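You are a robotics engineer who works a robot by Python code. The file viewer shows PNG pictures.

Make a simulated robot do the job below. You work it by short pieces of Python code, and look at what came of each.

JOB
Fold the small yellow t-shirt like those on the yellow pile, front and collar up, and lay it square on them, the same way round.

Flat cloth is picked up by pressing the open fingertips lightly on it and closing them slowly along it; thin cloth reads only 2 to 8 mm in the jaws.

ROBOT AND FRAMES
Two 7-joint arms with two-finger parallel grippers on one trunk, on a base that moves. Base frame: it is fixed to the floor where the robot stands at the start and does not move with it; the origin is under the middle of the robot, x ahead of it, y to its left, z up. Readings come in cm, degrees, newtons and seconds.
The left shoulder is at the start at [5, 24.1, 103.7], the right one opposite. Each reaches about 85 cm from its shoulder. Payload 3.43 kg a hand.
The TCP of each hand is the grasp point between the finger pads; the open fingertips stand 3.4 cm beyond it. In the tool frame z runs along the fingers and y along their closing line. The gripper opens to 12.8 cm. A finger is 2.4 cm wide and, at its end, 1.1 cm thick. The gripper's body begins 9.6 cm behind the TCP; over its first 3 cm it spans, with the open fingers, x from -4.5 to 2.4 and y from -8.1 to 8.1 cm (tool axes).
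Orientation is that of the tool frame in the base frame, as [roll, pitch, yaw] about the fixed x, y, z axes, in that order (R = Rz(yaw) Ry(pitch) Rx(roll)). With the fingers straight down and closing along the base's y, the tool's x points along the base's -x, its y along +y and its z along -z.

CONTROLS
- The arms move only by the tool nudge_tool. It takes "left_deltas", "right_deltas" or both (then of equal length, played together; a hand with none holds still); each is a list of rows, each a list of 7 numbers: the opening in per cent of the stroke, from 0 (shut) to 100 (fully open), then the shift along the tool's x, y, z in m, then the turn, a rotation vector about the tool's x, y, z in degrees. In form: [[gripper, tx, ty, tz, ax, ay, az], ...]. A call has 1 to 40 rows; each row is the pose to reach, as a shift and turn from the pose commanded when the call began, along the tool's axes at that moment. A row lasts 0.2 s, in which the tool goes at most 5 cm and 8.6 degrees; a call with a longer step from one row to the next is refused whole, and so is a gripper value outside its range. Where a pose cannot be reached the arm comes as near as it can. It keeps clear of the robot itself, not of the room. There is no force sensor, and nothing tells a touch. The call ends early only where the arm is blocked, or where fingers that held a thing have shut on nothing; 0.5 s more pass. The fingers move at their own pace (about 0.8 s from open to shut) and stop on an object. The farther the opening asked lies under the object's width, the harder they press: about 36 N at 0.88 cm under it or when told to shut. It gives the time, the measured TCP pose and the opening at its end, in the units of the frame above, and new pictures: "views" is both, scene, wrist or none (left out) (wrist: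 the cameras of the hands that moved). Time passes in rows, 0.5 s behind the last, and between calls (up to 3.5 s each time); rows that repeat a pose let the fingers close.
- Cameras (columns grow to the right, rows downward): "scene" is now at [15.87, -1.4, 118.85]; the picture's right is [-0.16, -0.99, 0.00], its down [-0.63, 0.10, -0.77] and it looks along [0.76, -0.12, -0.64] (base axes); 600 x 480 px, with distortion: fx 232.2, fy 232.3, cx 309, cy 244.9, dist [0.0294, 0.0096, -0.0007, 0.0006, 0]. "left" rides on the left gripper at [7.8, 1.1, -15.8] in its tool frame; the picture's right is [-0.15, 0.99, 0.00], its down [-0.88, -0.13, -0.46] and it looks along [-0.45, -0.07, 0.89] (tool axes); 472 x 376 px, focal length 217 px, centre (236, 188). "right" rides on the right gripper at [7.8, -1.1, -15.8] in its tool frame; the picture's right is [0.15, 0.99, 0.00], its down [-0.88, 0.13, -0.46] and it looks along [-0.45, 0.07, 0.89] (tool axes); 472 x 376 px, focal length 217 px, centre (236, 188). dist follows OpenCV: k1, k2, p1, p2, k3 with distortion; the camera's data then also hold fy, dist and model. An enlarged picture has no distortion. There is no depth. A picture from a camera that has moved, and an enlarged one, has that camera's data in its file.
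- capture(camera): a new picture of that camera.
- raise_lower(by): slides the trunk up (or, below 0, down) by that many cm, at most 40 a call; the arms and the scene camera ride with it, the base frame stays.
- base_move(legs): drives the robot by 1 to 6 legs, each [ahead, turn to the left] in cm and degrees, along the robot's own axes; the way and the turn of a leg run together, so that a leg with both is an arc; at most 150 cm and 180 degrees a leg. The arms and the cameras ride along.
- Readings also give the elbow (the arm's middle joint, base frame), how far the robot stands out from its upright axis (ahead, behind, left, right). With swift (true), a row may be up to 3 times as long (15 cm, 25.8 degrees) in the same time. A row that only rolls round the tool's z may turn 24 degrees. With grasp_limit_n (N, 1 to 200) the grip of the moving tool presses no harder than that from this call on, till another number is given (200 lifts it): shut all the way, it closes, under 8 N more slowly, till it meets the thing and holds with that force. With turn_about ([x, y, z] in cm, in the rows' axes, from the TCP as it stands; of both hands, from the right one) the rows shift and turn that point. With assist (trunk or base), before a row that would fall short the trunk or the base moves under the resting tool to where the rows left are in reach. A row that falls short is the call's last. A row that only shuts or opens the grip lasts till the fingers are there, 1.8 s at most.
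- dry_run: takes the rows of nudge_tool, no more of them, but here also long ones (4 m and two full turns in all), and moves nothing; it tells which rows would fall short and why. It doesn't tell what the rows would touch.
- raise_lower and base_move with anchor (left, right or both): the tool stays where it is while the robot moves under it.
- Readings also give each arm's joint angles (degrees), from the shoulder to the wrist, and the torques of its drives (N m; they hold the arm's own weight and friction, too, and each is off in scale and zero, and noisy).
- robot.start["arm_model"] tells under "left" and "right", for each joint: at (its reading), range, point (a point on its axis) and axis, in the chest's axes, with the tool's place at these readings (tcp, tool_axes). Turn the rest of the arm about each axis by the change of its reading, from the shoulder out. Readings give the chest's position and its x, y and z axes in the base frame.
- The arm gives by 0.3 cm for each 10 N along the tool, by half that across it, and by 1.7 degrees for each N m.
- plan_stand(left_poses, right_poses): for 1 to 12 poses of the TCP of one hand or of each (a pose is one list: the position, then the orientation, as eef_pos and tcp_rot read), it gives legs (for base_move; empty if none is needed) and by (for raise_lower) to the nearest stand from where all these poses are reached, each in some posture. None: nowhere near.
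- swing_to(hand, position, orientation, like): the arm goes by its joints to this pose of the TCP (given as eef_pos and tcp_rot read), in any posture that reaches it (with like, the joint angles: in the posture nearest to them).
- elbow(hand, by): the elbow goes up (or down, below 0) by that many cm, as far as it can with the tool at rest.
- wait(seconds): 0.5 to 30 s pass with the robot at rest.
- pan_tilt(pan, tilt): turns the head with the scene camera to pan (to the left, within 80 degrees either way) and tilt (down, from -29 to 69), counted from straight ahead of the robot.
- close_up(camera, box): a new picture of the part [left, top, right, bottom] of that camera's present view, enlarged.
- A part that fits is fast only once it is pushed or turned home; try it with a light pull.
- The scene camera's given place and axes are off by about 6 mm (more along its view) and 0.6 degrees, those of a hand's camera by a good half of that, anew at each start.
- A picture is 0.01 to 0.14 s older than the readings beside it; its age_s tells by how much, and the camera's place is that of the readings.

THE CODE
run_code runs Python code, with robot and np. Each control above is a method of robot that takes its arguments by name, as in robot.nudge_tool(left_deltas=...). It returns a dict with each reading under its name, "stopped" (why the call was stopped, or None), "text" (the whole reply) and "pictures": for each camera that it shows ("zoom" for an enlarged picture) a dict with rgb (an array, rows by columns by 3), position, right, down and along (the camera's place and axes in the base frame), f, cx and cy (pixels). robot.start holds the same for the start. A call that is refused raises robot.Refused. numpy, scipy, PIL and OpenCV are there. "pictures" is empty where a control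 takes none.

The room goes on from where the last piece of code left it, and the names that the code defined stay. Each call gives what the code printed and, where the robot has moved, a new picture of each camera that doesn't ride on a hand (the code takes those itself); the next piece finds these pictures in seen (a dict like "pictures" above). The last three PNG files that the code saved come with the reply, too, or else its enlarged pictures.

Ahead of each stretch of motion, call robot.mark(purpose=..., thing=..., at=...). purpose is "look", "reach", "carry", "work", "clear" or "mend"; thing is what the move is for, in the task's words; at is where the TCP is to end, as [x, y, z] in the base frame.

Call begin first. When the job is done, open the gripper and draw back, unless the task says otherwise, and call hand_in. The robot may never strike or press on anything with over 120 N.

Request:
begin()

```text
The code runs in /workdir/runs/start0.
clock: 0.0
left_eef_pos: [35.6, 10.95, 106.09]
left_tcp_rot: [-180.0, 0.0, 179.9]
left_width: 12.81
left_joint angles: [139.9, 30.0, -102.1, 100.1, 134.4, -96.9, 68.1]
left_joint torques: [10.56, 0.12, 4.8, -3.74, 0.03, -0.01, 0.01]
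left_elbow: [23.2, 37.9, 124.7]
right_eef_pos: [39.26, -20.02, 103.84]
right_tcp_rot: [-180.0, -0.1, -180.0]
right_width: 12.81
right_joint angles: [141.2, 41.5, -111.8, 101.0, -51.2, 97.5, -125.3]
right_joint torques: [9.27, -2.17, 4.69, -3.89, 0.13, 0.0, 0.03]
right_elbow: [20.9, -43.2, 122.3]
trunk travel left (down, up): [-20.8, 19.3]
robot x, y, heading: [0.27, 0.52, -0.1]
stands out: [44.0, 28.0, 44.0, 50.0]
chest position: [-0.0, 0.0, 103.67]
chest axes: [[1.0, 0.0, 0.0], [0.0, 1.0, 0.0], [0.0, 0.0, 1.0]]
head pan, tilt: [-9.0, 39.7]
at 0 s; pictures: scene
```

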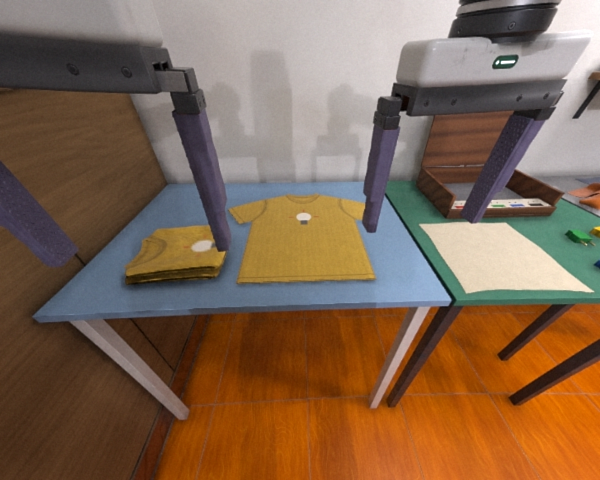

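```python
import numpy as np, cv2
from PIL import Image
print(robot.start.keys())
print(robot.start['arm_model'])
r1=robot.close_up(camera='scene',box=[110,200,250,312])
r2=robot.close_up(camera='scene',box=[215,165,390,305])
for k,v in r2['pictures'].items(): print(k,{a:(b if a!='rgb' else b.shape) for a,b in v.items()})
print(r2['text'])
cl=robot.capture(camera='left'); cr=robot.capture(camera='right')
Image.fromarray(r1['pictures']['zoom']['rgb']).save('a.png')
Image.fromarray(r2['pictures']['zoom']['rgb']).save('b.png')
Image.fromarray(np.hstack([cl['pictures']['left']['rgb'],cr['pictures']['right']['rgb']])).save('c.png')
```

```text
dict_keys(['stopped', 'text', 'clock', 'left_eef_pos', 'left_tcp_rot', 'left_width', 'left_joint angles', 'left_joint torques', 'left_elbow', 'right_eef_pos', 'right_tcp_rot', 'right_width', 'right_joint angles', 'right_joint torques', 'right_elbow', 'trunk travel left (down, up)', 'robot x, y, heading', 'stands out', 'chest position', 'chest axes', 'head pan, tilt', 'pictures', 'arm_model'])
{'left': {'at': [139.94, 29.97, -102.07, 100.06, 134.38, -96.88, 68.08], 'range': [[-66.0, 170.0], [-23.0, 147.0], [-147.0, 147.0], [2.0, 144.0], [-164.0, 164.0], [-115.0, 115.0], [-172.0, 172.0]], 'point': [[5.0, 17.68, 0.0], [5.0, 24.12, 0.0], [10.18, 28.76, 6.17], [23.23, 37.9, 21.03], [28.04, 29.75, 23.57], [35.58, 10.95, 26.02], [35.59, 10.95, 20.52]], 'axis': [[0.0, -1.0, 0.0], [-0.7654, 0.0, 0.6435], [-0.5575, -0.4995, -0.6631], [0.6813, 0.1811, -0.7092], [-0.3697, 0.9214, -0.1198], [-0.9281, -0.3724, -0.0005], [-0.0005, -0.0001, 1.0]], 'slides': [False, False, False, False, False, False, False], 'tcp': [35.6, 10.95, 2.42], 'tool_axes': [[-1.0, 0.001, -0.0005], [0.001, 1.0, 0.0001], [0.0005, 0.0001, -1.0]]}, 'right': {'at': [141.24, 41.46,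 -111.85, 100.95, -51.2, 97.53, -125.31], 'range': [[-66.0, 170.0], [-23.0, 147.0], [-147.0, 147.0], [2.0, 144.0], [-164.0, 164.0], [-115.0, 115.0], [-172.0, 172.0]], 'point': [[5.0, -17.67, 0.0], [5.0, -24.11, 0.0], [9.36, -30.27, 5.43], [20.9, -43.25, 18.61], [27.58, -36.52, 21.1], [39.28, -20.02, 23.77], [39.27, -20.02, 18.27]], 'axis': [[0.0, -1.0, 0.0], [0.7797, 0.0, -0.6261], [0.4692, -0.6621, 0.5844], [-0.5695, 0.2789, 0.7732], [0.5735, 0.8087, 0.1306], [-0.8158, 0.5783, 0.0009], [-0.001, 0.0002, -1.0]], 'slides': [False, False, False, False, False, False, False], 'tcp': [39.25, -20.02, 0.17], 'tool_axes': [[-1.0, 0.0003, 0.001], [0.0003, 1.0, 0.0002], [-0.001, 0.0002, -1.0]]}}
zoom {'position': array([ 15.87,  -1.4 , 118.85]), 'right': array([-0.1557, -0.9878,  0.    ]), 'down': array([-0.6303,  0.0993, -0.77  ]), 'along': array([ 0.7606, -0.1199, -0.6381]), 'f': 796.6, 'cx': 322.2, 'cy': 272.7, 'age_s': 0.024, 'rgb': (479, 600, 3)}
3.43 times; it has an f, cx and cy of its own
at 0 s; pictures: a.png, b.png, c.png
```

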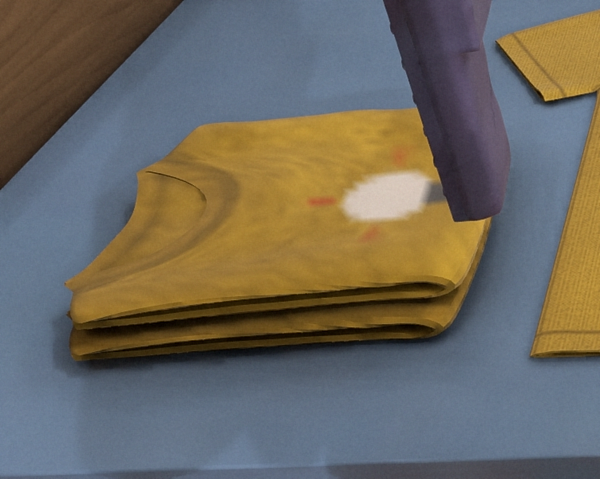

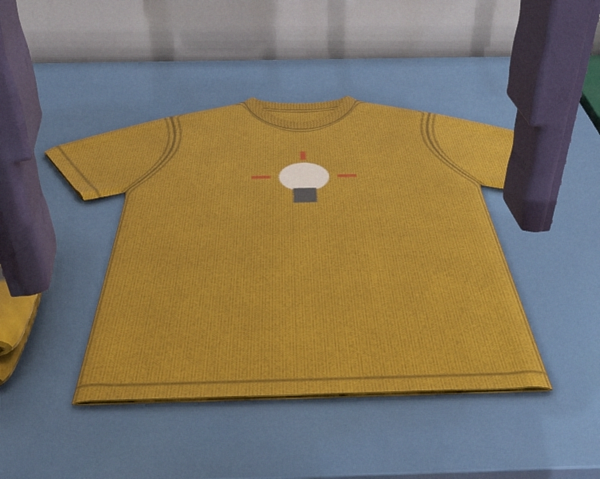

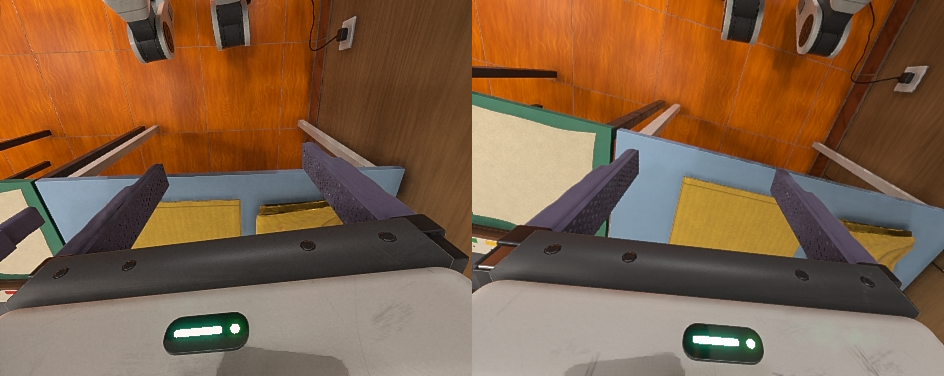

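```python
sc=robot.capture(camera='scene')['pictures']['scene']
print({a:b for a,b in sc.items() if a!='rgb'})
L0=cl['pictures']['left']; R0=cr['pictures']['right']
print({a:b for a,b in L0.items() if a!='rgb'})
def ray(p,u,v):
    if 'dist' in p and p['dist'] is not None:
        K=np.array([[p['f'],0,p['cx']],[0,p.get('fy',p['f']),p['cy']],[0,0,1.]])
        x,y=cv2.undistortPoints(np.array([[[u,v]]],float),K,np.array(p['dist'],float))[0,0]
    else:
        x=(u-p['cx'])/p['f']; y=(v-p['cy'])/p.get('fy',p['f'])
    d=np.array(p['along'])+x*np.array(p['right'])+y*np.array(p['down'])
    return np.array(p['position'],float),d/np.linalg.norm(d)
def onz(p,u,v,z):
    o,d=ray(p,u,v); return o+d*(z-o[2])/d[2]
def tri(*obs):
    A=np.zeros((3,3));b=np.zeros(3);rs=[]
    for p,u,v in obs:
        o,d=ray(p,u,v);M=np.eye(3)-np.outer(d,d);A+=M;b+=M@o;rs.append((o,M))
    X=np.linalg.solve(A,b)
    return X.round(2),[round(float(np.linalg.norm(M@(X-o))),2) for o,M in rs]
def proj(p,X):
    X=np.atleast_2d(np.array(X,float))-np.array(p['position'])
    z=X@np.array(p['along']);x=X@np.array(p['right'])/z;y=X@np.array(p['down'])/z
    if 'dist' in p and p['dist'] is not None:
        k1,k2,p1,p2,k3=p['dist'];r2=x*x+y*y;k=1+k1*r2+k2*r2**2+k3*r2**3
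        x,y=x*k+2*p1*x*y+p2*(r2+2*x*x),y*k+p1*(r2+2*y*y)+2*p2*x*y
    return np.stack([x*p['f']+p['cx'],y*p.get('fy',p['f'])+p['cy']],-1)
zl=robot.close_up(camera='left',box=[150,160,350,270])['pictures']['zoom']
zr=robot.close_up(camera='right',box=[130,110,330,270])['pictures']['zoom']
zp=robot.close_up(camera='scene',box=[120,215,232,295])['pictures']['zoom']
Image.fromarray(zl['rgb']).save('a.png');Image.fromarray(zr['rgb']).save('b.png');Image.fromarray(zp['rgb']).save('c.png')
Z1=r1['pictures']['zoom'];Z2=r2['pictures']['zoom']
```

```text
{'position': array([ 15.87,  -1.4 , 118.85]), 'right': array([-0.1557, -0.9878,  0.    ]), 'down': array([-0.6303,  0.0993, -0.77  ]), 'along': array([ 0.7606, -0.1199, -0.6381]), 'f': 232.2, 'cx': 309.0, 'cy': 244.9, 'fy': 232.3, 'dist': array([ 0.0294,  0.0096, -0.0007,  0.0006,  0.    ]), 'model': 'radial', 'age_s': 0.024}
{'position': array([ 27.83,  12.1 , 121.85]), 'right': array([ 1.454e-01,  9.894e-01, -5.000e-04]), 'down': array([ 0.8799, -0.1291,  0.4572]), 'along': array([ 0.4524, -0.0669, -0.8893]), 'f': 216.7, 'cx': 236.0, 'cy': 188.0, 'age_s': 0.046}
at 0 s; pictures: a.png, b.png, c.png
```

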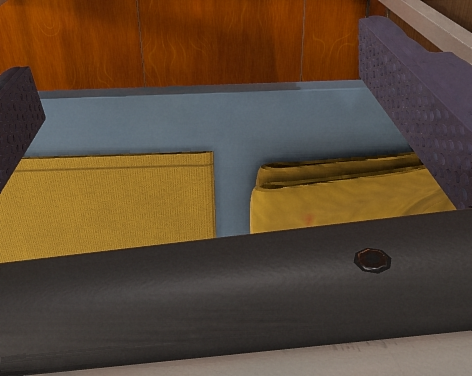

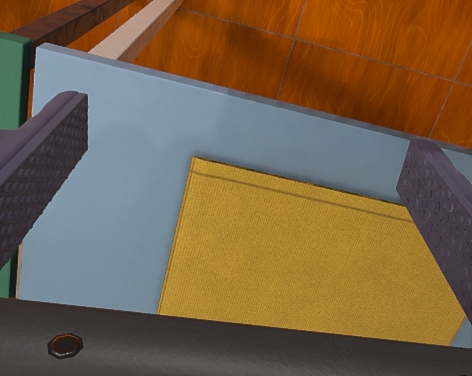

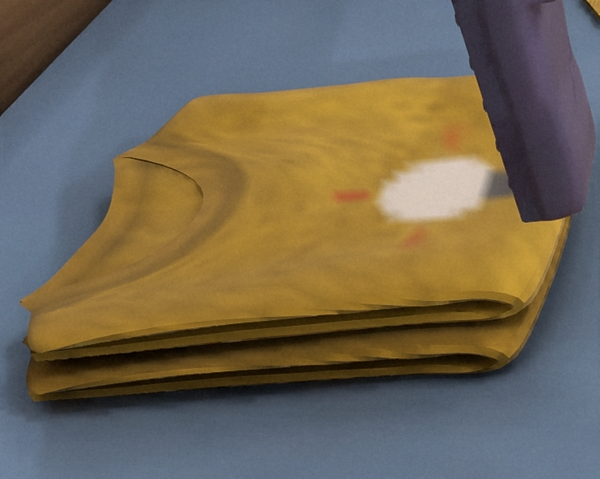

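```python
print('hem left',tri((Z2,73,404),(zl,213,152)))
print('hem right',tri((Z2,552,389),(zr,193,156)))
print('table front right', tri((sc,451,302),(zr,37,47)))
for z in (74,75,76):
  print(z)
  for n,(u,v) in dict(hemL=(73,404),hemR=(552,389),pitL=(126,193),pitR=(479,186),slvL1=(45,152),slvL2=(84,200),shL=(172,116),shR=(428,111),colL=(246,98),colR=(351,96),colF=(300,131),bulb=(304,176),bulbbot=(305,202)).items():
    print(n,onz(Z2,u,v,z).round(1),end='; ')
  print()
  for n,(u,v) in dict(tFL=(33,318),tFR=(451,301),tBL=(168,183),tBR=(384,181)).items(): print(n,onz(sc,u,v,z).round(1),end='; ')
  print()
```

```text
hem left (array([52.94,  9.39, 78.67]), [0.01, 0.01])
hem right (array([ 51.7 , -23.74,  75.83]), [0.08, 0.08])
table front right (array([ 43.84, -38.56,  74.29]), [0.27, 0.27])
74
hemL [57.2 10.6 74. ]; hemR [ 53.1 -24.7  74. ]; pitL [84.8  7.7 74. ]; pitR [ 80.5 -27.7  74. ]; slvL1 [94.2 16.6 74. ]; slvL2 [84.2 11.7 74. ]; shL [100.1   2.9  74. ]; shR [ 96.7 -26.7  74. ]; colL [103.2  -5.9  74. ]; colR [101.7 -18.4  74. ]; colF [ 94.4 -11.2  74. ]; bulb [ 85.1 -10.4  74. ]; bulbbot [80.4 -9.9 74. ]; 
tFL [54.5 51.4 74. ]; tFR [ 44.1 -39.1  74. ]; tBL [120.7  44.5  74. ]; tBR [108.4 -50.1  74. ]; 
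75
hemL [56.3 10.4 75. ]; hemR [ 52.3 -24.2  75. ]; pitL [83.2  7.5 75. ]; pitR [ 79.  -27.1  75. ]; slvL1 [92.4 16.2 75. ]; slvL2 [82.6 11.5 75. ]; shL [98.2  2.8 75. ]; shR [ 94.9 -26.1  75. ]; colL [101.3  -5.8  75. ]; colR [ 99.8 -18.1  75. ]; colF [ 92.6 -11.   75. ]; bulb [ 83.6 -10.2  75. ]; bulbbot [79.  -9.7 75. ]; 
tFL [53.6 50.2 75. ]; tFR [ 43.4 -38.3  75. ]; tBL [118.4  43.4  75. ]; tBR [106.4 -49.   75. ]; 
76
hemL [55.4 10.1 76. ]; hemR [ 51.5 -23.7  76. ]; pitL [81.7  7.3 76. ]; pitR [ 77.6 -26.5  76. ]; slvL1 [90.7 15.8 76. ]; slvL2 [81.1 11.2 76. ]; shL [96.3  2.7 76. ]; shR [ 93.1 -25.5  76. ]; colL [99.3 -5.7 76. ]; colR [ 97.9 -17.7  76. ]; colF [ 90.9 -10.8  76. ]; bulb [ 82. -10.  76.]; bulbbot [77.5 -9.5 76. ]; 
tFL [52.8 49.1 76. ]; tFR [ 42.8 -37.5  76. ]; tBL [116.1  42.4  76. ]; tBR [104.3 -47.9  76. ];
at 0 s; pictures: none, as the robot has not moved
```

```python
import time
def plan(p,z,xr,yr,s=10,grid=5):
    xs=np.arange(xr[1],xr[0],-1/s); ys=np.arange(yr[1],yr[0],-1/s)
    X,Y=np.meshgrid(xs,ys,indexing='ij')
    uv=proj(p,np.stack([X.ravel(),Y.ravel(),np.full(X.size,z)],-1)).reshape(X.shape+(2,)).astype(np.float32)
    im=cv2.remap(np.ascontiguousarray(p['rgb']),uv[...,0],uv[...,1],cv2.INTER_CUBIC)
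    if grid:
        ov=im.copy()
        for x in range(int(np.ceil(xr[0]/grid))*grid,int(xr[1])+1,grid):
            r=int((xr[1]-x)*s);cv2.line(ov,(0,r),(im.shape[1],r),(255,255,255),1);cv2.putText(im,str(x),(2,r-2),0,0.4,(255,0,0),1);cv2.putText(ov,str(x),(2,r-2),0,0.4,(255,0,0),1)
        for y in range(int(np.ceil(yr[0]/grid))*grid,int(yr[1])+1,grid):
            c=int((yr[1]-y)*s);cv2.line(ov,(c,0),(c,im.shape[0]),(255,255,255),1);cv2.putText(im,str(y),(c+2,12),0,0.4,(255,0,0),1);cv2.putText(ov,str(y),(c+2,12),0,0.4,(255,0,0),1)
        im=cv2.addWeighted(im,0.75,ov,0.25,0)
    return im
zall=robot.close_up(camera='scene',box=[110,130,400,362])['pictures']['zoom']
Image.fromarray(plan(zall,75.5,(40,115),(-45,50))).save('a.png')
Image.fromarray(plan(zp,79.5,(48,85),(5,45),s=20)).save('b.png')
zh=robot.close_up(camera='scene',box=[225,245,300,305])['pictures']['zoom']
Image.fromarray(zh['rgb']).save('c.png')
for n,(u,v) in dict(b1=(33,401),b2=(500,368)).items(): print(n,onz(zp,u,v,75.3).round(1))
```

```text
b1 [59.7 36.  75.3]
b2 [58.6 15.9 75.3]
at 0 s; pictures: a.png, b.png, c.png
```

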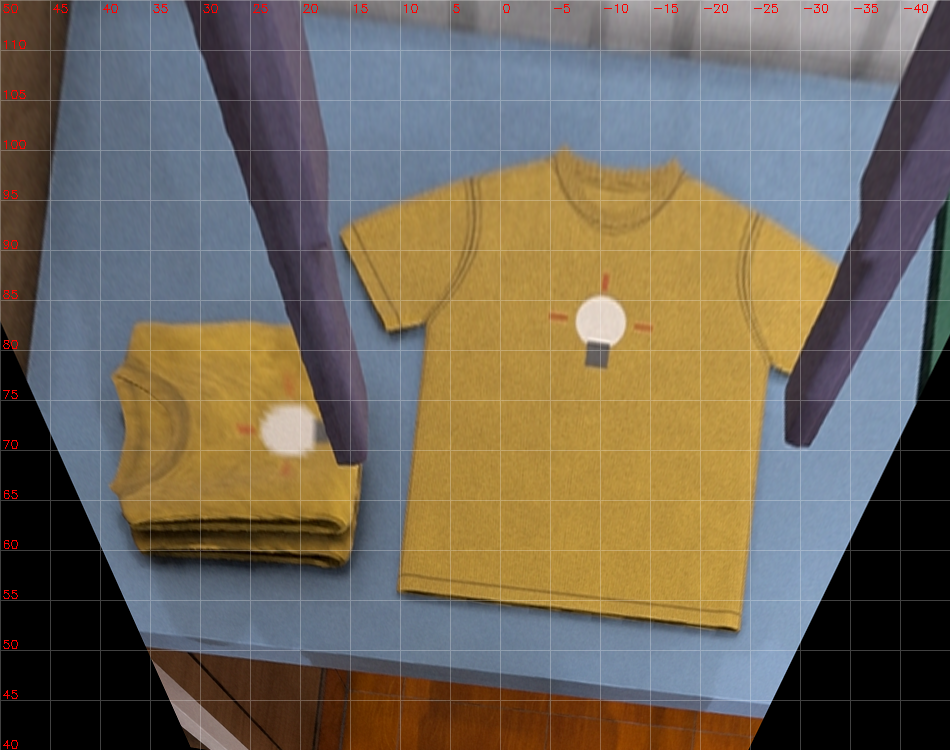

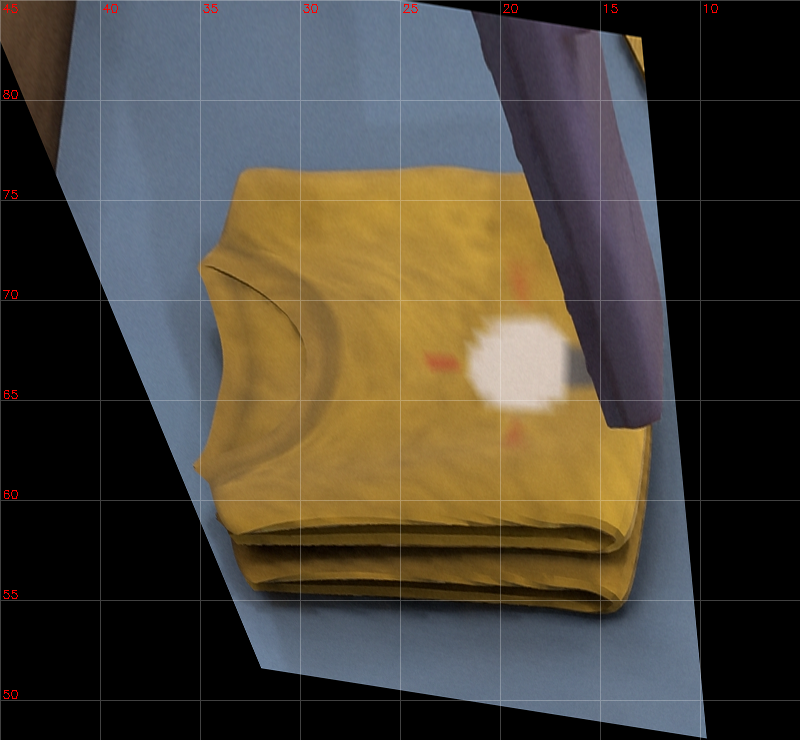

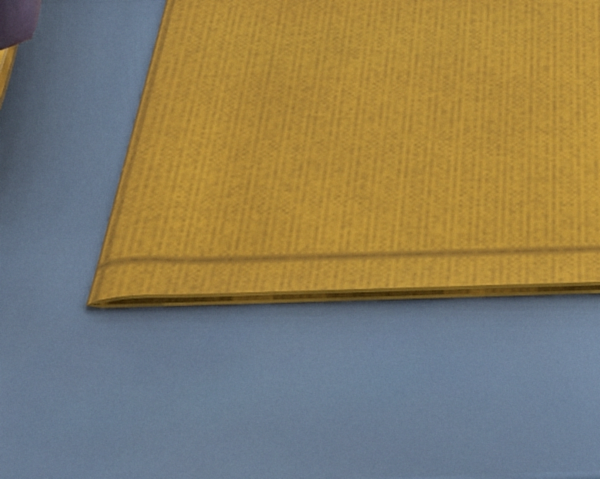

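```python
from scipy.spatial.transform import Rotation as Rot
def Rm(rpy): return Rot.from_euler('xyz',rpy,degrees=True).as_matrix()
def rpy(R): return Rot.from_matrix(R).as_euler('xyz',degrees=True)
def Rz(a): return Rot.from_euler('z',a,degrees=True).as_matrix()
def Rax(ax,a): ax=np.array(ax,float); return Rot.from_rotvec(ax/np.linalg.norm(ax)*np.radians(a)).as_matrix()
DOWN=np.diag([-1.,1,-1])
def pose(p,R): return [float(x) for x in p]+[float(x) for x in rpy(R)]
print(robot.plan_stand(left_poses=[pose([96,-2,78.5],DOWN),pose([70,10,116],Rz(90)@DOWN)],right_poses=[pose([57,2,78.5],DOWN),pose([70,-30,116],Rz(90)@DOWN)]))
AM=robot.start['arm_model']
def fk(h,q):
    m=AM[h];R=np.eye(3);t=np.zeros(3);pts=[]
    for i in range(7):
        p=np.array(m['point'][i]);a=np.array(m['axis'][i]);pts.append(R@p+t)
        Ri=Rax(a,q[i]-m['at'][i]); t=t+R@(p-Ri@p); R=R@Ri
    return R@np.array(m['tcp'])+t, R@np.array(m['tool_axes']).T, pts
for h in ('left','right'):
    p,R,pts=fk(h,[0,0,0,0,0,0,0]);print(h,p.round(1),R.round(2),np.round(pts,1))
```

```text
{'stopped': None, 'text': 'legs: None\nby: None', 'legs': None, 'by': None, 'pictures': {}}
left [  5.   24.1 -84.6] [[-1. -0.  0.]
 [-0.  1. -0.]
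 [-0. -0. -1.]] [[  5.   17.7   0. ]
 [  5.   24.1   0. ]
 [  5.   24.1  -9.3]
 [  7.   24.1 -31. ]
 [  5.   24.1 -40.6]
 [  5.   24.1 -61. ]
 [  5.   24.1 -66.5]]
right [  5.  -24.1 -84.6] [[-1.  0.  0.]
 [ 0.  1. -0.]
 [-0. -0. -1.]] [[  5.  -17.7   0. ]
 [  5.  -24.1   0. ]
 [  5.  -24.1  -9.3]
 [  7.  -24.1 -31. ]
 [  5.  -24.1 -40.6]
 [  5.  -24.1 -61. ]
 [  5.  -24.1 -66.5]]
at 0 s; pictures: scene
```

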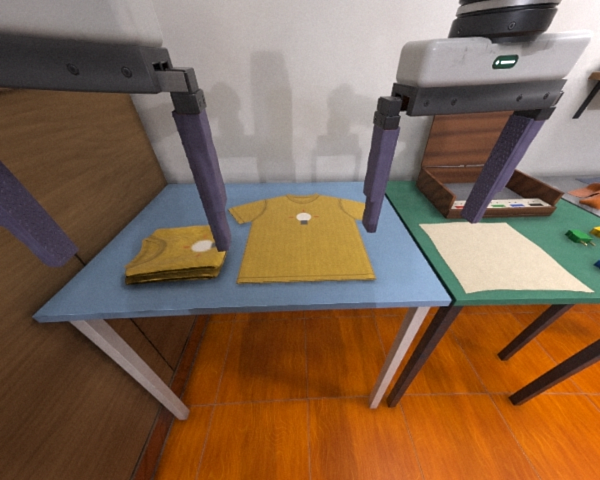

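```python
robot.mark(purpose='look',thing='the table edge and the yellow t-shirt',at=[35.6,10.95,106.1])
r=robot.pan_tilt(pan=5,tilt=60)
print(r['text'])
S1=r['pictures']['scene']
```

```text
clock: 1.2
left_eef_pos: [35.6, 10.95, 106.09]
left_tcp_rot: [-180.0, 0.0, 179.9]
left_width: 12.81
left_joint angles: [139.9, 30.0, -102.1, 100.1, 134.4, -96.9, 68.1]
left_joint torques: [10.41, 0.01, 4.83, -3.91, 0.03, -0.02, 0.0]
left_elbow: [23.2, 37.9, 124.7]
right_eef_pos: [39.26, -20.02, 103.84]
right_tcp_rot: [-180.0, -0.1, -180.0]
right_width: 12.81
right_joint angles: [141.2, 41.5, -111.8, 101.0, -51.2, 97.5, -125.3]
right_joint torques: [9.22, -2.35, 4.7, -3.9, 0.14, -0.02, 0.03]
right_elbow: [20.9, -43.3, 122.3]
trunk travel left (down, up): [-20.8, 19.3]
robot x, y, heading: [0.27, 0.52, -0.1]
stands out: [44.0, 28.0, 44.0, 50.0]
chest position: [-0.0, 0.0, 103.67]
chest axes: [[1.0, 0.0, 0.0], [0.0, 1.0, 0.0], [0.0, 0.0, 1.0]]
head pan, tilt: [5.1, 59.9]
at 1 s; pictures: scene
```

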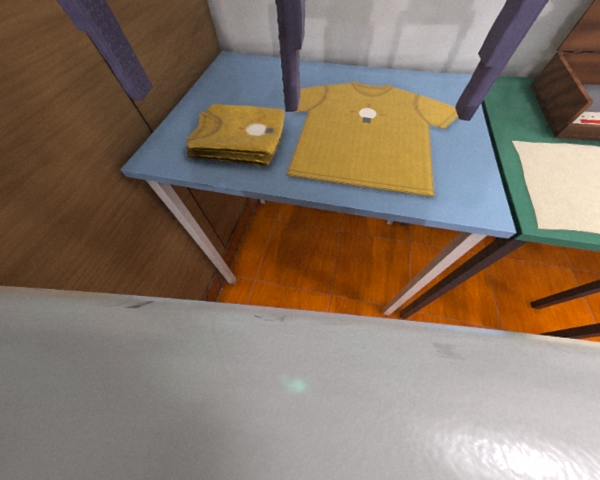

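```python
print({a:b for a,b in S1.items() if a!='rgb'})
a=robot.close_up(camera='left',box=[100,0,290,100])['pictures']['zoom']
b=robot.close_up(camera='right',box=[220,0,410,100])['pictures']['zoom']
Image.fromarray(np.vstack([a['rgb'],b['rgb']])).save('a.png')
zp1=robot.close_up(camera='scene',box=[180,85,295,177])['pictures']['zoom']
zs1=robot.close_up(camera='scene',box=[275,60,470,216])['pictures']['zoom']
Image.fromarray(zp1['rgb']).save('b.png');Image.fromarray(zs1['rgb']).save('c.png')
for z in (5,15,75): print(z,onz(L0,155,62,z).round(1),onz(L0,232,47,z).round(1),onz(L0,200,0,z).round(1),onz(R0,300,0,z).round(1))
print(tri((L0,155,60),(R0,268,41)),tri((L0,232,46),(R0,345,55)))
```

```text
{'position': array([ 13.94,   0.61, 116.  ]), 'right': array([ 0.0882, -0.9961,  0.    ]), 'down': array([-0.862 , -0.0763, -0.5011]), 'along': array([ 0.4992,  0.0442, -0.8654]), 'f': 232.2, 'cx': 309.0, 'cy': 244.9, 'fy': 232.3, 'dist': array([ 0.0294,  0.0096, -0.0007,  0.0006,  0.    ]), 'model': 'radial', 'age_s': 0.032}
5 [ 16.3 -24.5   5. ] [15.7 12.   5. ] [-2.6  1.3  5. ] [-0.2  0.6  5. ]
15 [ 17.3 -21.4  15. ] [16.8 12.  15. ] [-0.   2.2 15. ] [ 2.6 -1.3 15. ]
75 [23.2 -2.6 75. ] [23.  12.1 75. ] [15.6  7.8 75. ] [ 19.2 -12.8  75. ]
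(array([ 19.89, -13.14,  40.45]), [0.6, 0.6]) (array([19.63, 12.11, 38.88]), [0.65, 0.65])
at 1 s; pictures: a.png, b.png, c.png
```

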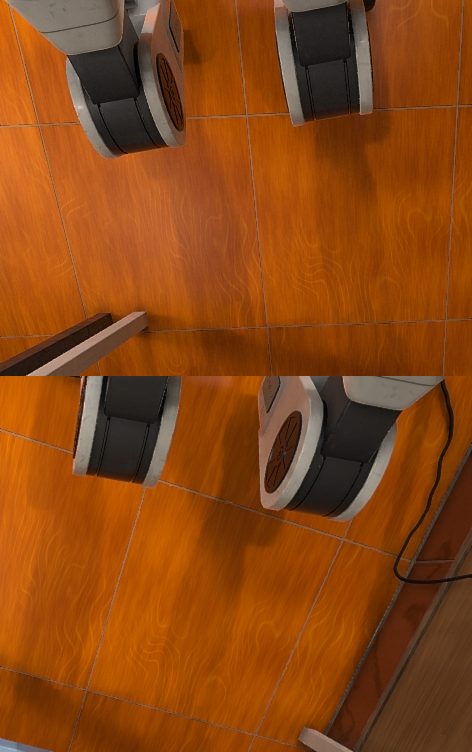

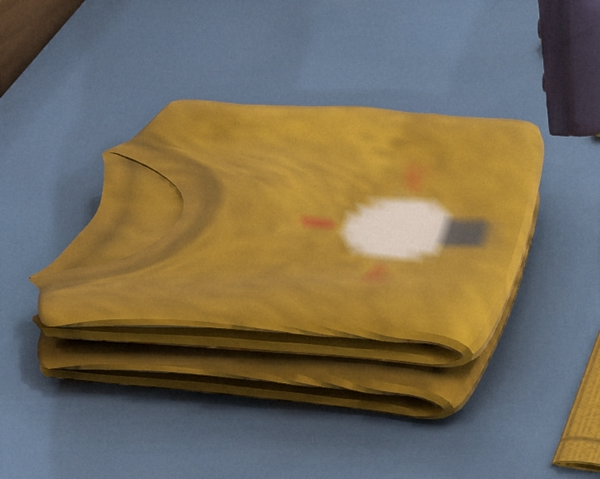

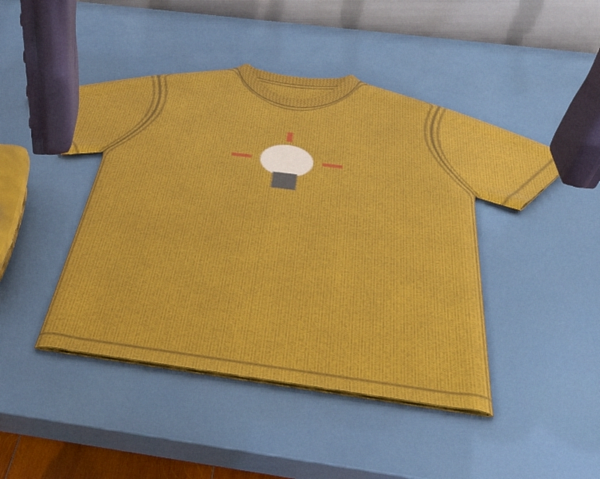

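```python
from scipy.optimize import least_squares
def Rr(a,th):
    a=a/np.linalg.norm(a);K=np.array([[0,-a[2],a[1]],[a[2],0,-a[0]],[-a[1],a[0],0]]);t=np.radians(th)
    return np.eye(3)+np.sin(t)*K+(1-np.cos(t))*K@K
MD={h:dict(P=np.array(AM[h]['point']),A=np.array(AM[h]['axis']),at=np.array(AM[h]['at']),rg=np.array(AM[h]['range']),tcp=np.array(AM[h]['tcp']),T=np.array(AM[h]['tool_axes']).T) for h in AM if h in('left','right')}
def fk(h,q):
    m=MD[h];R=np.eye(3);t=np.zeros(3);pts=[];ax=[]
    for i in range(7):
        p=m['P'][i];pts.append(R@p+t);ax.append(R@m['A'][i])
        Ri=Rr(m['A'][i],q[i]-m['at'][i]); t=t+R@(p-Ri@p); R=R@Ri
    return R@m['tcp']+t,R@m['T'],np.array(pts),np.array(ax)
def ik(h,p,R,base,q0,it=60):
    B=Rz(base[2]);o=np.array([base[0],base[1],base[3]])
    pc=B.T@(np.array(p)-o);Rc=B.T@R;q=np.array(q0,float);rg=MD[h]['rg'];mid=rg.mean(1);half=(rg[:,1]-rg[:,0])/2
    for k in range(it):
        t,T,pts,ax=fk(h,q)
        e=np.r_[pc-t,20*Rot.from_matrix(Rc@T.T).as_rotvec()]
        J=np.vstack([np.cross(ax,t-pts).T,20*ax.T])
        Ji=J.T@np.linalg.inv(J@J.T+1.0*np.eye(6))
        u=(q-mid)/half
        dq=Ji@e+(np.eye(7)-np.linalg.pinv(J)@J)@(-0.1*u**5)*(k<it-10)
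        dq=np.degrees(dq);dq*=min(1,15/np.abs(dq).max())
        q=np.clip(q+dq,rg[:,0]+2,rg[:,1]-2)
    t,T,pts,ax=fk(h,q)
    return q,np.linalg.norm(pc-t)+np.degrees(np.linalg.norm(Rot.from_matrix(Rc@T.T).as_rotvec()))*0.3,(B@pts.T).T+o
def ori(yaw,tx=0,ty=0):
    # hand down, yaw; tx: fingers lean toward the yawed +y ; ty: fingers lean toward the yawed +x
    return Rz(yaw)@Rax([0,1,0],-ty)@Rax([1,0,0],tx)@DOWN
def segd(a,b,c,d):
    s=np.linspace(0,1,15)[:,None];return np.linalg.norm((a+s*(b-a))[:,None]-(c+s*(d-c))[None],axis=-1).min()
def study(base,seq,ql,qr):
    for n,pl,Rl,pr,Rr_ in seq:
        ql,el,PL=ik('left',pl,Rl,base,ql);qr,er,PR=ik('right',pr,Rr_,base,qr)
        d=min(segd(*a,*b) for a in[(PL[3],PL[5]),(PL[5],np.array(pl)-10*Rl[:,2])] for b in [(PR[3],PR[5]),(PR[5],np.array(pr)-10*Rr_[:,2])])
        print(f'{n:8s} err {el:.1f} {er:.1f} d {d:.0f}',ql.round().astype(int),qr.round().astype(int),PL[3].round(),PR[3].round())
    return ql,qr
qL0=np.array(robot.start['left_joint angles']);qR0=np.array(robot.start['right_joint angles'])
seq1=[('grasp',[96.5,-2.2,78.5],ori(-6.4,0,8),[57.2,2.1,78.5],ori(173.6)),
('mid',[85,0,100],ori(30),[53,-20,100],ori(210)),
('top',[66,2,116],ori(90,-20),[66,-37,116],ori(270,20)),
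('heel',[84,2,96],ori(90,-20),[84,-37,96],ori(270,20)),
('end',[64,2,78.5],ori(90,-45),[64,-37,78.5],ori(270,45))]
for base in [(28,-3,-20,110),(29,-6,-15,112),(27,0,-25,112)]:
    print(base); q0=qR0.copy();q0[6]+=180
    ql,qr=study(base,seq1,qL0,q0)
seq2=[('grip',[66.5,-16,79],ori(0,0,6),[81,-16,79],ori(180,0,6)),
('up',[66.5,-16,106],ori(0,0,6),[81,-16,106],ori(180,0,6)),
('over',[60.5,36,104],ori(0,20,6),[75,36,104],ori(180,-20,6)),
('end',[60.5,14,82],ori(0,45,6),[75,14,82],ori(180,-45,6))]
for base in [(28,-3,0,110),(28,-3,10,110),(28,-3,20,110),(28,-3,30,110)]:
    print(base); q0=qR0.copy();q0[6]+=180
    ql,qr=study(base,seq2,qL0,q0)
```

```text
(28, -3, -20, 110)
grasp    err 0.0 0.0 d 23 [ 83  25 -94  52  84 -75  42] [  89  -17 -104   93  -91   76   97] [ 72.  19. 107.] [ 56. -27. 109.]
mid      err 0.0 0.0 d 38 [110  37 -97  79 105 -98  93] [120  29 -91 123 -60  87  43] [ 70.  25. 119.] [ 43. -48. 124.]
top      err 0.5 0.0 d 39 [ 168   36 -120  114  132  -89  170] [130  43 -92  93 -69  96 -56] [ 53.  31. 135.] [ 35. -52. 126.]
heel     err 0.0 0.0 d 39 [ 111   48 -102  108   85  -86  169] [102  24 -95  67 -88  76 -66] [ 68.  31. 118.] [ 48. -47. 116.]
end      err 1.8 0.0 d 39 [-24   5 -40 142 -47 -90 132] [  51   66  -81  131 -159   53  -27] [31. 23. 81.] [ 26. -57. 101.]
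(29, -6, -15, 112)
grasp    err 0.0 0.0 d 21 [ 81  21 -93  50  83 -73  39] [  85  -18 -104   92  -96   78  102] [ 71.  17. 107.] [ 58. -27. 109.]
mid      err 0.0 0.0 d 38 [108  35 -96  81 104 -96  91] [118  29 -90 129 -62  85  54] [ 69.  25. 120.] [ 48. -50. 125.]
top      err 0.5 0.0 d 39 [ 163   39 -115  118  129  -88  170] [130  49 -90 104 -70  97 -46] [ 52.  31. 136.] [ 38. -56. 126.]
heel     err 0.0 0.0 d 39 [ 107   46 -100  108   82  -84  167] [101  32 -96  80 -92  75 -55] [ 67.  31. 118.] [ 50. -52. 117.]
end      err 1.2 5.0 d 39 [-25  12 -39 142 -42 -86 135] [  32   67  -69  136 -162   59  -23] [30. 24. 84.] [ 28. -59. 101.]
(27, 0, -25, 112)
grasp    err 0.0 0.0 d 23 [ 81  27 -93  51  83 -73  44] [  85  -16 -105   92  -95   77   90] [ 72.  19. 108.] [ 52. -27. 109.]
mid      err 0.0 0.0 d 38 [108  40 -97  81 103 -97  96] [117  28 -94 120 -65  86  35] [ 71.  26. 119.] [ 39. -46. 125.]
top      err 3.3 0.0 d 38 [ 168   33 -127  117  133  -84  170] [125  38 -92  87 -72  93 -63] [ 54.  31. 138.] [ 33. -49. 127.]
heel     err 0.8 0.0 d 39 [ 107   50 -100  108   81  -87  170] [ 98  14 -94  53 -88  74 -76] [ 70.  31. 118.] [ 46. -42. 116.]
end      err 0.0 0.0 d 39 [-25   2 -37 139 -49 -87 136] [  50   60  -79  121 -154   47  -37] [31. 24. 83.] [ 23. -53. 101.]
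(28, -3, 0, 110)
grip     err 0.0 0.0 d 14 [  87  -10 -101   81   82  -80   93] [  89   21 -104   70  -81   81   48] [ 63.  14. 108.] [ 63. -37. 109.]
up       err 0.0 0.0 d 12 [120 -11 -88  70 113 -96  83] [ 119   16 -106   58  -59  103   41] [ 59.  13. 125.] [ 60. -34. 124.]
over     err 2.0 29.9 d 16 [ 144   74 -114  127  101 -113   49] [110 -21 -94  19 -54  80  64] [ 40.  50. 118.] [ 60. -14. 120.]
end      err 0.0 0.0 d 16 [ 104    3 -125  113   98  -98  106] [ 76   8 -91  73 -73  46  55] [ 63.  21. 116.] [ 63. -29. 103.]
(28, -3, 10, 110)
grip     err 0.9 0.0 d 15 [ 82 -21 -97  70  78 -83  84] [  90   38 -103   84  -84   80   55] [ 58.  14. 106.] [ 65. -39. 109.]
up       err 2.0 0.0 d 14 [122 -21 -86  59 114 -96  74] [ 122   33 -107   74  -60  103   50] [ 55.  13. 125.] [ 63. -37. 124.]
over     err 0.0 27.9 d 16 [ 131   59 -106  120  100 -109   46] [108 -21 -95   4 -56  85  59] [ 38.  49. 121.] [ 61.  -8. 119.]
end      err 0.0 35.4 d 7 [ 103   -6 -122  105   95 -100   98] [ 74 -21 -87   4 -49 113 -54] [ 59.  22. 116.] [ 62.  -8. 102.]
(28, -3, 20, 110)
grip     err 13.8 0.0 d 16 [ 75 -21 -92  63  71 -88  75] [  89   56 -102   96  -87   80   59] [ 55.  19. 103.] [ 67. -40. 109.]
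up       err 13.6 0.0 d 16 [126 -21 -86  51 118 -94  66] [ 125   50 -106   86  -63  106   57] [ 50.  17. 127.] [ 65. -39. 122.]
over     err 0.0 10.0 d 16 [ 128   45 -106  111  100 -101   42] [108 -18 -94  19 -60  83  67] [ 35.  47. 124.] [ 63.  -4. 119.]
end      err 0.0 0.0 d 16 [ 100  -14 -119   97   91 -102   90] [ 76  37 -93  98 -85  38  75] [ 55.  23. 114.] [ 70. -32. 104.]
(28, -3, 30, 110)
grip     err 24.6 0.0 d 16 [ 72 -21 -92  61  68 -89  71] [  86   73 -100  105  -89   81   62] [ 50.  23. 101.] [ 68. -41. 109.]
up       err 22.5 0.0 d 17 [131 -21 -86  48 123 -92  59] [ 129   66 -104   95  -66  113   63] [ 45.  20. 129.] [ 68. -39. 119.]
over     err 0.0 0.8 d 16 [ 125   31 -104  101  100  -97   36] [107 -21 -90   8 -67  89  63] [ 33.  44. 125.] [ 61.   3. 118.]
end      err 0.4 0.0 d 16 [  96  -21 -115   89   83 -107   82] [ 69  53 -85 108 -94  38  82] [ 51.  23. 112.] [ 73. -32. 103.]
at 1 s; pictures: none, as the robot has not moved
```

```python
def U(a): return np.array([np.cos(np.radians(a)),np.sin(np.radians(a)),0])
def mk(psi,C,tl=40):
    C=np.array([C[0],C[1],0.]);e=U(psi);d=U(psi-90);A=C-9.25*d;Z=np.array([0,0,1.])
    def P(n,a,z,t): return (n,A+18.5*e+a*d+z*Z,ori(psi,-t),A-20.7*e+a*d+z*Z,ori(psi+180,t))
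    s=[('grasp',[96.5,-2.2,78.5],ori(-6.4,0,8),[57.2,2.1,78.5],ori(173.6)),P('top',0,116,20),P('heel',21,96,20),P('end',-2,78,tl),
       ('grip',C-7.3*d+79*Z,ori(psi-90,0,6),C+7.3*d+79*Z,ori(psi+90,0,6)),('up',C-7.3*d+106*Z,ori(psi-90,10,6),C+7.3*d+106*Z,ori(psi+90,-10,6))]
    return s
for base,psi,C in [((26.5,-2,-18,113),45,(79,-13)),((26.5,-2,-18,113),55,(80,-14)),((26.5,-2,-18,118),55,(80,-14))]:
    print(base,psi,C); q0=qR0.copy();q0[6]+=180
    ql,qr=study(base,mk(psi,C),qL0,q0)
for base in [(26.5,-2,35,113),(26.5,-2,45,113),(24,-2,40,113),(28,2,35,113)]:
    print(base);study(base,seq2[2:],ql,qr)
```

```text
(26.5, -2, -18, 113) 45 (79, -13)
grasp    err 0.0 0.0 d 18 [ 80  13 -91  33  83 -73  33] [  85  -14 -106   92  -96   76   95] [ 69.  15. 107.] [ 55. -27. 110.]
top      err 0.0 0.0 d 39 [120  47 -87  82 104 -97 101] [141  23 -94 107 -60  99  19] [ 64.  34. 124.] [ 38. -42. 136.]
heel     err 0.0 0.0 d 38 [ 93   9 -80  26  86 -77  79] [ 108   33 -104   96  -96   84    0] [ 69.  13. 115.] [ 44. -49. 121.]
end      err 0.0 0.0 d 39 [ 50  68 -74 109  52 -37 115] [  92   -4 -128  123 -124   95   73] [ 57.  43. 105.] [ 54. -32. 113.]
grip     err 0.0 2.3 d 16 [ 76  29 -91  97  73 -79  43] [ 79 -21 -93   4 -87  82  52] [ 69.  24. 106.] [ 54. -23. 108.]
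up       err 0.0 0.3 d 15 [118  22 -97  94 105 -95  43] [106 -17 -84   7 -78 100  55] [ 66.  21. 127.] [ 54. -25. 121.]
(26.5, -2, -18, 113) 55 (80, -14)
grasp    err 0.0 0.0 d 18 [ 80  13 -91  33  83 -73  33] [  85  -14 -106   92  -96   76   95] [ 69.  15. 107.] [ 55. -27. 110.]
top      err 0.0 0.0 d 39 [122  49 -89  90 103 -97 117] [137  31 -95 107 -66  98   1] [ 63.  35. 125.] [ 38. -46. 133.]
heel     err 0.0 0.0 d 39 [ 93  17 -84  39  84 -77  95] [ 104   30 -101   84  -97   80  -19] [ 70.  17. 115.] [ 45. -48. 119.]
end      err 0.0 0.0 d 39 [ 41  67 -67 118  34 -47 137] [  90   12 -130  128 -141   92   56] [ 56.  43. 103.] [ 51. -41. 112.]
grip     err 0.0 4.3 d 14 [ 75  25 -90  94  72 -81  53] [ 80 -14 -91  19 -90  81  50] [ 69.  21. 106.] [ 54. -27. 108.]
up       err 0.0 2.9 d 13 [118  17 -98  88 106 -96  52] [105 -11 -83  19 -78  98  51] [ 66.  18. 127.] [ 54. -28. 121.]
(26.5, -2, -18, 118) 55 (80, -14)
grasp    err 0.0 0.0 d 16 [ 74   7 -90  21  82 -68  27] [  75  -13 -107   88 -105   76   93] [ 68.  12. 110.] [ 54. -27. 110.]
top      err 0.0 0.0 d 39 [115  52 -86  97  99 -94 119] [132  32 -95 114 -71  94   7] [ 64.  36. 127.] [ 39. -47. 136.]
heel     err 0.0 0.0 d 39 [ 88  18 -82  41  81 -73  96] [  98   31 -102   85 -102   77  -17] [ 70.  17. 117.] [ 46. -48. 121.]
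end      err 0.0 0.0 d 39 [ 29  61 -60 112  28 -44 134] [  82   13 -132  121 -149   92   55] [ 55.  42. 104.] [ 51. -41. 112.]
grip     err 0.0 4.9 d 13 [ 67  23 -88  90  65 -79  51] [ 74 -21 -89   5 -94  76  43] [ 68.  21. 107.] [ 54. -23. 110.]
up       err 0.0 1.7 d 12 [112  18 -98  92 100 -94  55] [101 -19 -83   4 -81  97  43] [ 68.  18. 129.] [ 54. -24. 124.]
(26.5, -2, 35, 113)
over     err 0.0 11.0 d 12 [ 119   22 -103   95   97  -93   36] [106 -21 -81   4 -79  95  42] [ 32.  44. 127.] [ 59.   7. 121.]
end      err 4.4 74.1 d 13 [  80  -21 -110   78   64 -113   72] [  90  -21  -74    4  -69  113 -103] [ 47.  26. 107.] [ 60.   8. 114.]
(26.5, -2, 45, 113)
over     err 0.0 27.6 d 5 [ 116    9 -100   84   96  -92   29] [107 -21 -85   4 -83 105  16] [ 31.  40. 126.] [ 57.  13. 122.]
end      err 12.6 63.5 d 16 [  73  -21 -107   72   52 -113   62] [  93  -21  -91    4  -87  113 -170] [ 41.  28. 104.] [ 58.  14. 115.]
(24, -2, 40, 113)
over     err 0.0 21.2 d 6 [ 116   11 -101   83   96  -93   30] [107 -21 -82   4 -80  99  31] [ 31.  41. 126.] [ 56.  10. 121.]
end      err 10.8 84.8 d 15 [  73  -21 -105   68   52 -113   60] [  91  -21  -73    4  -67  113 -114] [ 41.  27. 104.] [ 57.  11. 114.]
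(28, 2, 35, 113)
over     err 0.0 18.3 d 11 [ 121   19 -102  100  100  -93   43] [109 -21 -83   4 -81 105  20] [ 35.  46. 128.] [ 60.  11. 122.]
end      err 10.0 79.8 d 14 [  78  -21 -110   77   67 -113   76] [  89  -21  -74    4  -68  113 -116] [ 48.  30. 107.] [ 62.  12. 113.]
at 1 s; pictures: none, as the robot has not moved
```

```python
Z0={h:fk(h,np.zeros(7)) for h in MD}
for h in Z0: print(h,Z0[h][3].round(2).tolist())
def wrap(a): return (a+180)%360-180
def scan(h,p,R,base,sw=np.arange(-120,61,4.)):
    B=Rz(base[2]);o=np.array([base[0],base[1],base[3]]);sg=1 if h=='left' else -1
    pc=B.T@(np.array(p,float)-o);Rc=B.T@R
    S=np.array([5,24.12*sg,0]);W=pc-23.6*Rc[:,2];v=W-S;D=np.linalg.norm(v);n=v/D
    l1=np.hypot(31,2);l2=np.hypot(30,2)
    if D>=l1+l2-0.05: return None
    g=np.degrees(np.arccos((D*D-l1*l1-l2*l2)/(2*l1*l2)))
    ax=np.round(Z0[h][3]);q4=g+np.degrees(np.arctan(2/31)+np.arctan(2/30))
    R4=Rr(ax[3],q4);E0=np.array([2,0,-31.]);w0=E0+R4@np.array([-2,0,-30.]);n0=w0/np.linalg.norm(w0)
    e0=E0-n0*(E0@n0);e0/=np.linalg.norm(e0);F0=np.stack([n0,e0,np.cross(n0,e0)],1)
    out=np.cross([0,0,1.],n)*sg;out/=np.linalg.norm(out);up=np.cross(n,out)*sg
    e=np.cos(np.radians(sw))[:,None]*out+np.sin(np.radians(sw))[:,None]*up
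    F=np.stack([np.broadcast_to(n,e.shape),e,np.cross(n,e)],2);R3=F@F0.T
    a=Rot.from_matrix(R3).as_euler('YXZ',degrees=True)*np.array([ax[0][1],ax[1][0],ax[2][2]])
    Rw=np.transpose(R3@R4,(0,2,1))@Rc@Z0[h][1].T
    k=int(np.argmax(np.abs(ax[5])));b=Rot.from_matrix(Rw).as_euler('Z'+'XY'[k]+'Z',degrees=True)*np.array([ax[4][2],ax[5][k],ax[6][2]])
    want=-1 if h=='left' else 1
    fl=np.sign(b[:,1])!=want;b[fl]=np.c_[wrap(b[fl,0]+180),-b[fl,1],wrap(b[fl,2]+180)]
    q=np.c_[a,np.full(len(sw),q4),b];rg=MD[h]['rg']
    m=np.minimum(q-rg[:,0],rg[:,1]-q).min(1)
    return q,m,(R3@E0+S)@B.T+o,D,B@W+o
def study2(base,seq,pr=True):
    worst=99
    for n,pl,Rl,p2,R2 in seq:
        s=f'{n:6s}'
        for h,p,R in(('left',pl,Rl),('right',p2,R2)):
            r=scan(h,p,R,base,np.arange(-30,91,4.))
            if r is None: s+=' | OUT OF REACH';worst=-99;continue
            q,m,E,D,W=r;i=m.argmax();worst=min(worst,m[i],(60-D)*4)
            s+=f' | D{D:.0f} m{m[i]:.0f} n{(m>3).sum()} {q[i].round().astype(int)} {E[i].round()}'
        if pr: print(s)
    return worst
q,m,E,D,W=scan('left',[35.6,10.95,106.09],DOWN,(0,0,0,103.67));i=np.abs(q-qL0).sum(1).argmin();print(q[i],qL0)
q,m,E,D,W=scan('right',[39.26,-20.02,103.84],DOWN,(0,0,0,103.67));i=np.abs(q-qR0).sum(1).argmin();print(q[i],qR0)
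study2((26.5,-2,-15,110),mk(55,(78,-14)))
for base in [(26.5,-2,35,110),(26.5,-2,45,110),(26.5,4,30,110)]:
    print(base);study2(base,seq2[2:])
```

```text
left [[0.0, -1.0, 0.0], [1.0, 0.0, 0.0], [-0.0, 0.0, 1.0], [0.0, -1.0, 0.0], [-0.0, 0.0, 1.0], [0.0, -1.0, 0.0], [-0.0, 0.0, 1.0]]
right [[0.0, -1.0, 0.0], [-1.0, 0.0, 0.0], [-0.0, 0.0, -1.0], [-0.0, -1.0, -0.0], [0.0, 0.0, -1.0], [-0.0, -1.0, -0.0], [0.0, -0.0, -1.0]]
[ 138.36538488   30.21293173 -100.08316841  100.0260155   133.38101241
  -97.92313451   69.11746066] [ 139.9   30.  -102.1  100.1  134.4  -96.9   68.1]
[ 141.10911235   41.50740529 -111.64725898  100.98673342  -51.32232235
   97.59745291 -125.23762773] [ 141.2   41.5 -111.8  101.   -51.2   97.5 -125.3]
grasp  | D60 m24 n21 [ 76   5 -61  26  56 -82  27] [ 67.  13. 103.] | D44 m15 n19 [  73   -8  -91   96 -107   94   95] [ 55. -28. 101.]
top    | D47 m27 n16 [ 143   41 -115   86  121  -86  111] [ 57.  34. 129.] | D39 m18 n10 [ 152   33 -106  107  -56   95   -2] [ 34. -45. 134.]
heel   | D59 m37 n22 [ 98  14 -91  41  92 -77  97] [ 68.  18. 114.] | D45 m36 n20 [ 115   36 -111   92  -89   78  -16] [ 44. -49. 120.]
end    | D33 m21 n14 [ 15  51 -30 123  36 -66 116] [50. 41. 91.] | D26 m7 n15 [  82   22 -119  137 -145  106   50] [ 50. -44. 105.]
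grip   | D44 m42 n23 [  90   20 -104   96   84  -73   58] [ 69.  21. 110.] | OUT OF REACH
up     | D48 m30 n20 [ 136    9 -115   85  125  -85   44] [ 60.  17. 132.] | OUT OF REACH
(26.5, -2, 35, 110)
over   | D45 m30 n18 [ 134   17 -117   93  111  -84   30] [ 31.  40. 130.] | D59 m21 n24 [107  -2 -90  35 -68  86  75] [ 67.   1. 119.]
end    | D49 m-2 n0 [  83  -25 -106   80   66 -117   71] [ 47.  24. 106.] | D38 m33 n17 [  30   49  -35  111 -105   61   75] [ 67. -31.  93.]
(26.5, -2, 45, 110)
over   | D49 m28 n21 [ 129    5 -112   81  110  -84   24] [ 30.  37. 129.] | D55 m38 n22 [ 115   18 -106   58  -58   77   84] [ 72.  -1. 122.]
end    | D52 m-9 n0 [  68  -32  -98   72   41 -123   54] [ 42.  22. 100.] | D34 m25 n14 [   6   55  -10  119 -106   62   75] [ 68. -31.  92.]
(26.5, 4, 30, 110)
over   | D43 m29 n18 [ 138   16 -118   99  115  -84   40] [ 33.  44. 132.] | D57 m28 n24 [107   5 -90  51 -67  84  79] [ 69.  -0. 119.]
end    | D51 m-7 n0 [  79  -30 -105   73   67 -121   75] [ 49.  25. 105.] | D38 m32 n16 [  27   51  -31  112 -100   64   67] [ 64. -29.  93.]
at 1 s; pictures: none, as the robot has not moved
```

```python
def mk2(tl=30):
    return [('over',[60.8,37,104],ori(-1,15,5),[75.2,37,104],ori(179,-15,5)),('end',[60.8,14,82.5],ori(-1,tl,5),[75.2,14,82.5],ori(179,-tl,5))]
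def edge_x(y): return 47.75+0.112*y
def room(psi,C):
    C=np.array([C[0],C[1],0]);e=U(psi);d=U(psi-90)
    pts=[C+a*e+b*d for a in(-23,23) for b in(-9.5,9.5)]
    m=min(min(p[0]-edge_x(p[1])-4,(p[1]+38.5+0.17*(p[0]-43))-1) for p in pts)
    A=C-9.5*d
    line=np.array([A+t*e for t in np.linspace(-23,23,20)])
    dd=np.hypot(np.maximum(np.maximum(line[:,0]-78,58-line[:,0]),0),np.maximum(13.5-line[:,1],0)).min()
    return min(m,dd-7)
rng=np.random.default_rng(0)
def score(x):
    by,h1,h3,z,psi,cx,cy=x;bx=edge_x(by)-20.5
    return min(study2((bx,by,h1,z),mk(psi,(cx,cy),35),False),study2((bx,by,h3,z),mk2(),False),20+10*room(psi,(cx,cy)))
best=np.array([-2,-14,32,108,55,76,-14.]);bs=score(best);t0=time.time()
while time.time()-t0<40:
    x=best+rng.normal(size=7)*np.array([2,3,3,2,5,1.5,1.5])*rng.choice([1,0.4,0.15]);s=score(x)
    if s>bs: best,bs=x,s
print(best.round(1),bs);by,h1,h3,z,psi,cx,cy=best;bx=edge_x(by)-20.5
study2((bx,by,h1,z),mk(psi,(cx,cy),35));study2((bx,by,h3,z),mk2());print(room(psi,(cx,cy)))
```

```text
[  2.5 -26.3  29.1 118.3  46.4  70.3 -17.8] 6.797522211639631
grasp  | D58 m41 n21 [ 68  21 -75  43  66 -74  42] [ 72.  18. 108.] | D46 m14 n14 [  54   -9  -91   90 -126   95   78] [ 46. -26. 101.]
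top    | D37 m31 n16 [ 135   53 -106  113  109  -84  131] [ 66.  37. 132.] | D30 m15 n12 [134  43 -89 129 -65  98  14] [ 28. -47. 135.]
heel   | D52 m46 n21 [ 94  27 -97  72  85 -69 119] [ 74.  21. 120.] | D40 m37 n19 [ 105   44 -110  106 -102   75   -9] [ 33. -50. 124.]
end    | D32 m20 n11 [  3  49 -35 124  22 -63 124] [55. 41. 97.] | D27 m10 n7 [  79   18 -137  134 -154   96   62] [ 44. -42. 111.]
grip   | D42 m42 n22 [  76   19 -104  101   68  -73   70] [ 72.  16. 111.] | D58 m22 n21 [ 73  -1 -91  43 -96  80  61] [ 49. -32. 109.]
up     | D42 m34 n24 [ 126   11 -109  102  114  -81   65] [ 67.  14. 136.] | D55 m32 n24 [ 111    9 -107   61  -56   82   65] [ 46. -37. 129.]
over   | D40 m32 n18 [ 122   28 -112  106  101  -83   44] [ 35.  49. 133.] | D58 m19 n24 [ 98  -4 -88  43 -77  83  78] [ 68.   2. 123.]
end    | D48 m7 n6 [  71  -16 -104   84   60 -108   74] [ 49.  30. 109.] | D41 m40 n18 [  36   42  -48  104 -113   70   74] [ 67. -26. 100.]
-1.0821797876011914
at 1 s; pictures: none, as the robot has not moved
```

```python
for z in (104,110,116):
  for h1 in (-12,-20):
    for psi,C in ((50,(76,-15)),(60,(76,-15))):
        base=(27.5,0,h1,z);out=[]
        for s in mk(psi,C,35): out.append(round(study2(base,[s],False)))
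        print(z,h1,psi,out,round(room(psi,C),1))
  print([[round(study2((27.5,0,h3,z),[s],False)) for s in mk2()] for h3 in (25,30,35,40)])
```

```text
104 -12 50 [-4, 8, -3, -5, 15, 4] 0.3
104 -12 60 [-4, 9, 8, -8, 11, -2] -3.0
104 -20 50 [10, 12, 10, 0, 1, -99] 0.3
104 -20 60 [10, 14, 22, -2, -3, -99] -3.0
[[-99, 14], [-99, 9], [-99, 5], [1, 1]]
110 -12 50 [-99, 14, 1, 0, 13, 13] 0.3
110 -12 60 [-99, 15, 13, -2, 9, 7] -3.0
110 -20 50 [8, 18, 15, 5, 0, 0] 0.3
110 -20 60 [8, 20, 27, 3, -99, -99] -3.0
[[-99, 13], [-99, 9], [1, 5], [9, 1]]
116 -12 50 [-99, 18, 3, 8, 9, 20] 0.3
116 -12 60 [-99, 19, 15, 6, 5, 14] -3.0
116 -20 50 [3, 23, 17, 13, -99, 7] 0.3
116 -20 60 [3, 24, 29, 10, -99, 0] -3.0
[[-99, 13], [-1, 9], [7, 6], [15, 2]]
at 1 s; pictures: none, as the robot has not moved
```

```python
from scipy.interpolate import PchipInterpolator
CMD={}   # commanded state: x,y,z,yaw,tx,ty,grip(cm)
CP={}    # commanded pose (p,R)
def st2(s): return np.array(s[:3],float),ori(s[3],s[4],s[5])
def sync(r,hands=('left','right')):
    for h in hands: CP[h]=(np.array(r[h+'_eef_pos'],float),Rm(r[h+'_tcp_rot']))
def rows_for(h,states):
    p0,R0_=CP[h];out=[]
    for s in states:
        p,R=st2(s)
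        out.append([float(np.clip(s[6]/12.8*100,0,100))]+list(R0_.T@(p-p0)/100)+list(Rot.from_matrix(R0_.T@R).as_rotvec(degrees=True)))
    return [[float(v) for v in r_] for r_ in out]
def ease(n,a=0.25):
    t=np.linspace(0,1,1001);v=np.minimum(1,np.minimum(t,1-t)/a+0.08);s=np.cumsum(v);s=(s-s[0])/(s[-1]-s[0])
    return np.interp(np.arange(1,n+1)/n,t,s)
def path(h,wps,n,knots=None,a=0.25):
    W=np.array([CMD[h]]+list(wps),float)
    k=np.linspace(0,1,len(W)) if knots is None else np.array(knots,float)
    return PchipInterpolator(k,W)(ease(n,a))
def brief(r):
    print('t',r['clock'],'stopped',r['stopped'])
    for h in('left','right'): print(h,r[h+'_eef_pos'],r[h+'_tcp_rot'],'w',r[h+'_width'],'q',r[h+'_joint angles'],'el',r[h+'_elbow'],'tq',r[h+'_joint torques'])
    print('chest',r['chest position'],'base',r['robot x, y, heading'])
def go(L=None,R=None,dry=False,**kw):
    a={}
    if L is not None:a['left_deltas']=rows_for('left',L)
    if R is not None:a['right_deltas']=rows_for('right',R)
    if dry:
        r=robot.dry_run(**a);print(r['text']);return r
    r=robot.nudge_tool(**a,**kw)
    for h,S in(('left',L),('right',R)):
        if S is not None: CMD[h]=np.array(S[-1],float);CP[h]=st2(S[-1])
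    brief(r)
    if r['stopped']: print(r['text'])
    global last; last=r
    return r
sync(r)
CMD['left']=np.array([35.6,10.95,106.09,-0.1,0,0,12.8]);CMD['right']=np.array([39.26,-20.02,103.84,0,0,0,12.8])
Lp=path('left',[[55,22,97,15.6,0,4,5]],26);Rp=path('right',[[35,-5,100,-164.4,0,0,5]],26,a=0.15)
go(Lp,Rp,dry=True)
```

```text
every row is in reach
at 1 s; pictures: scene
```

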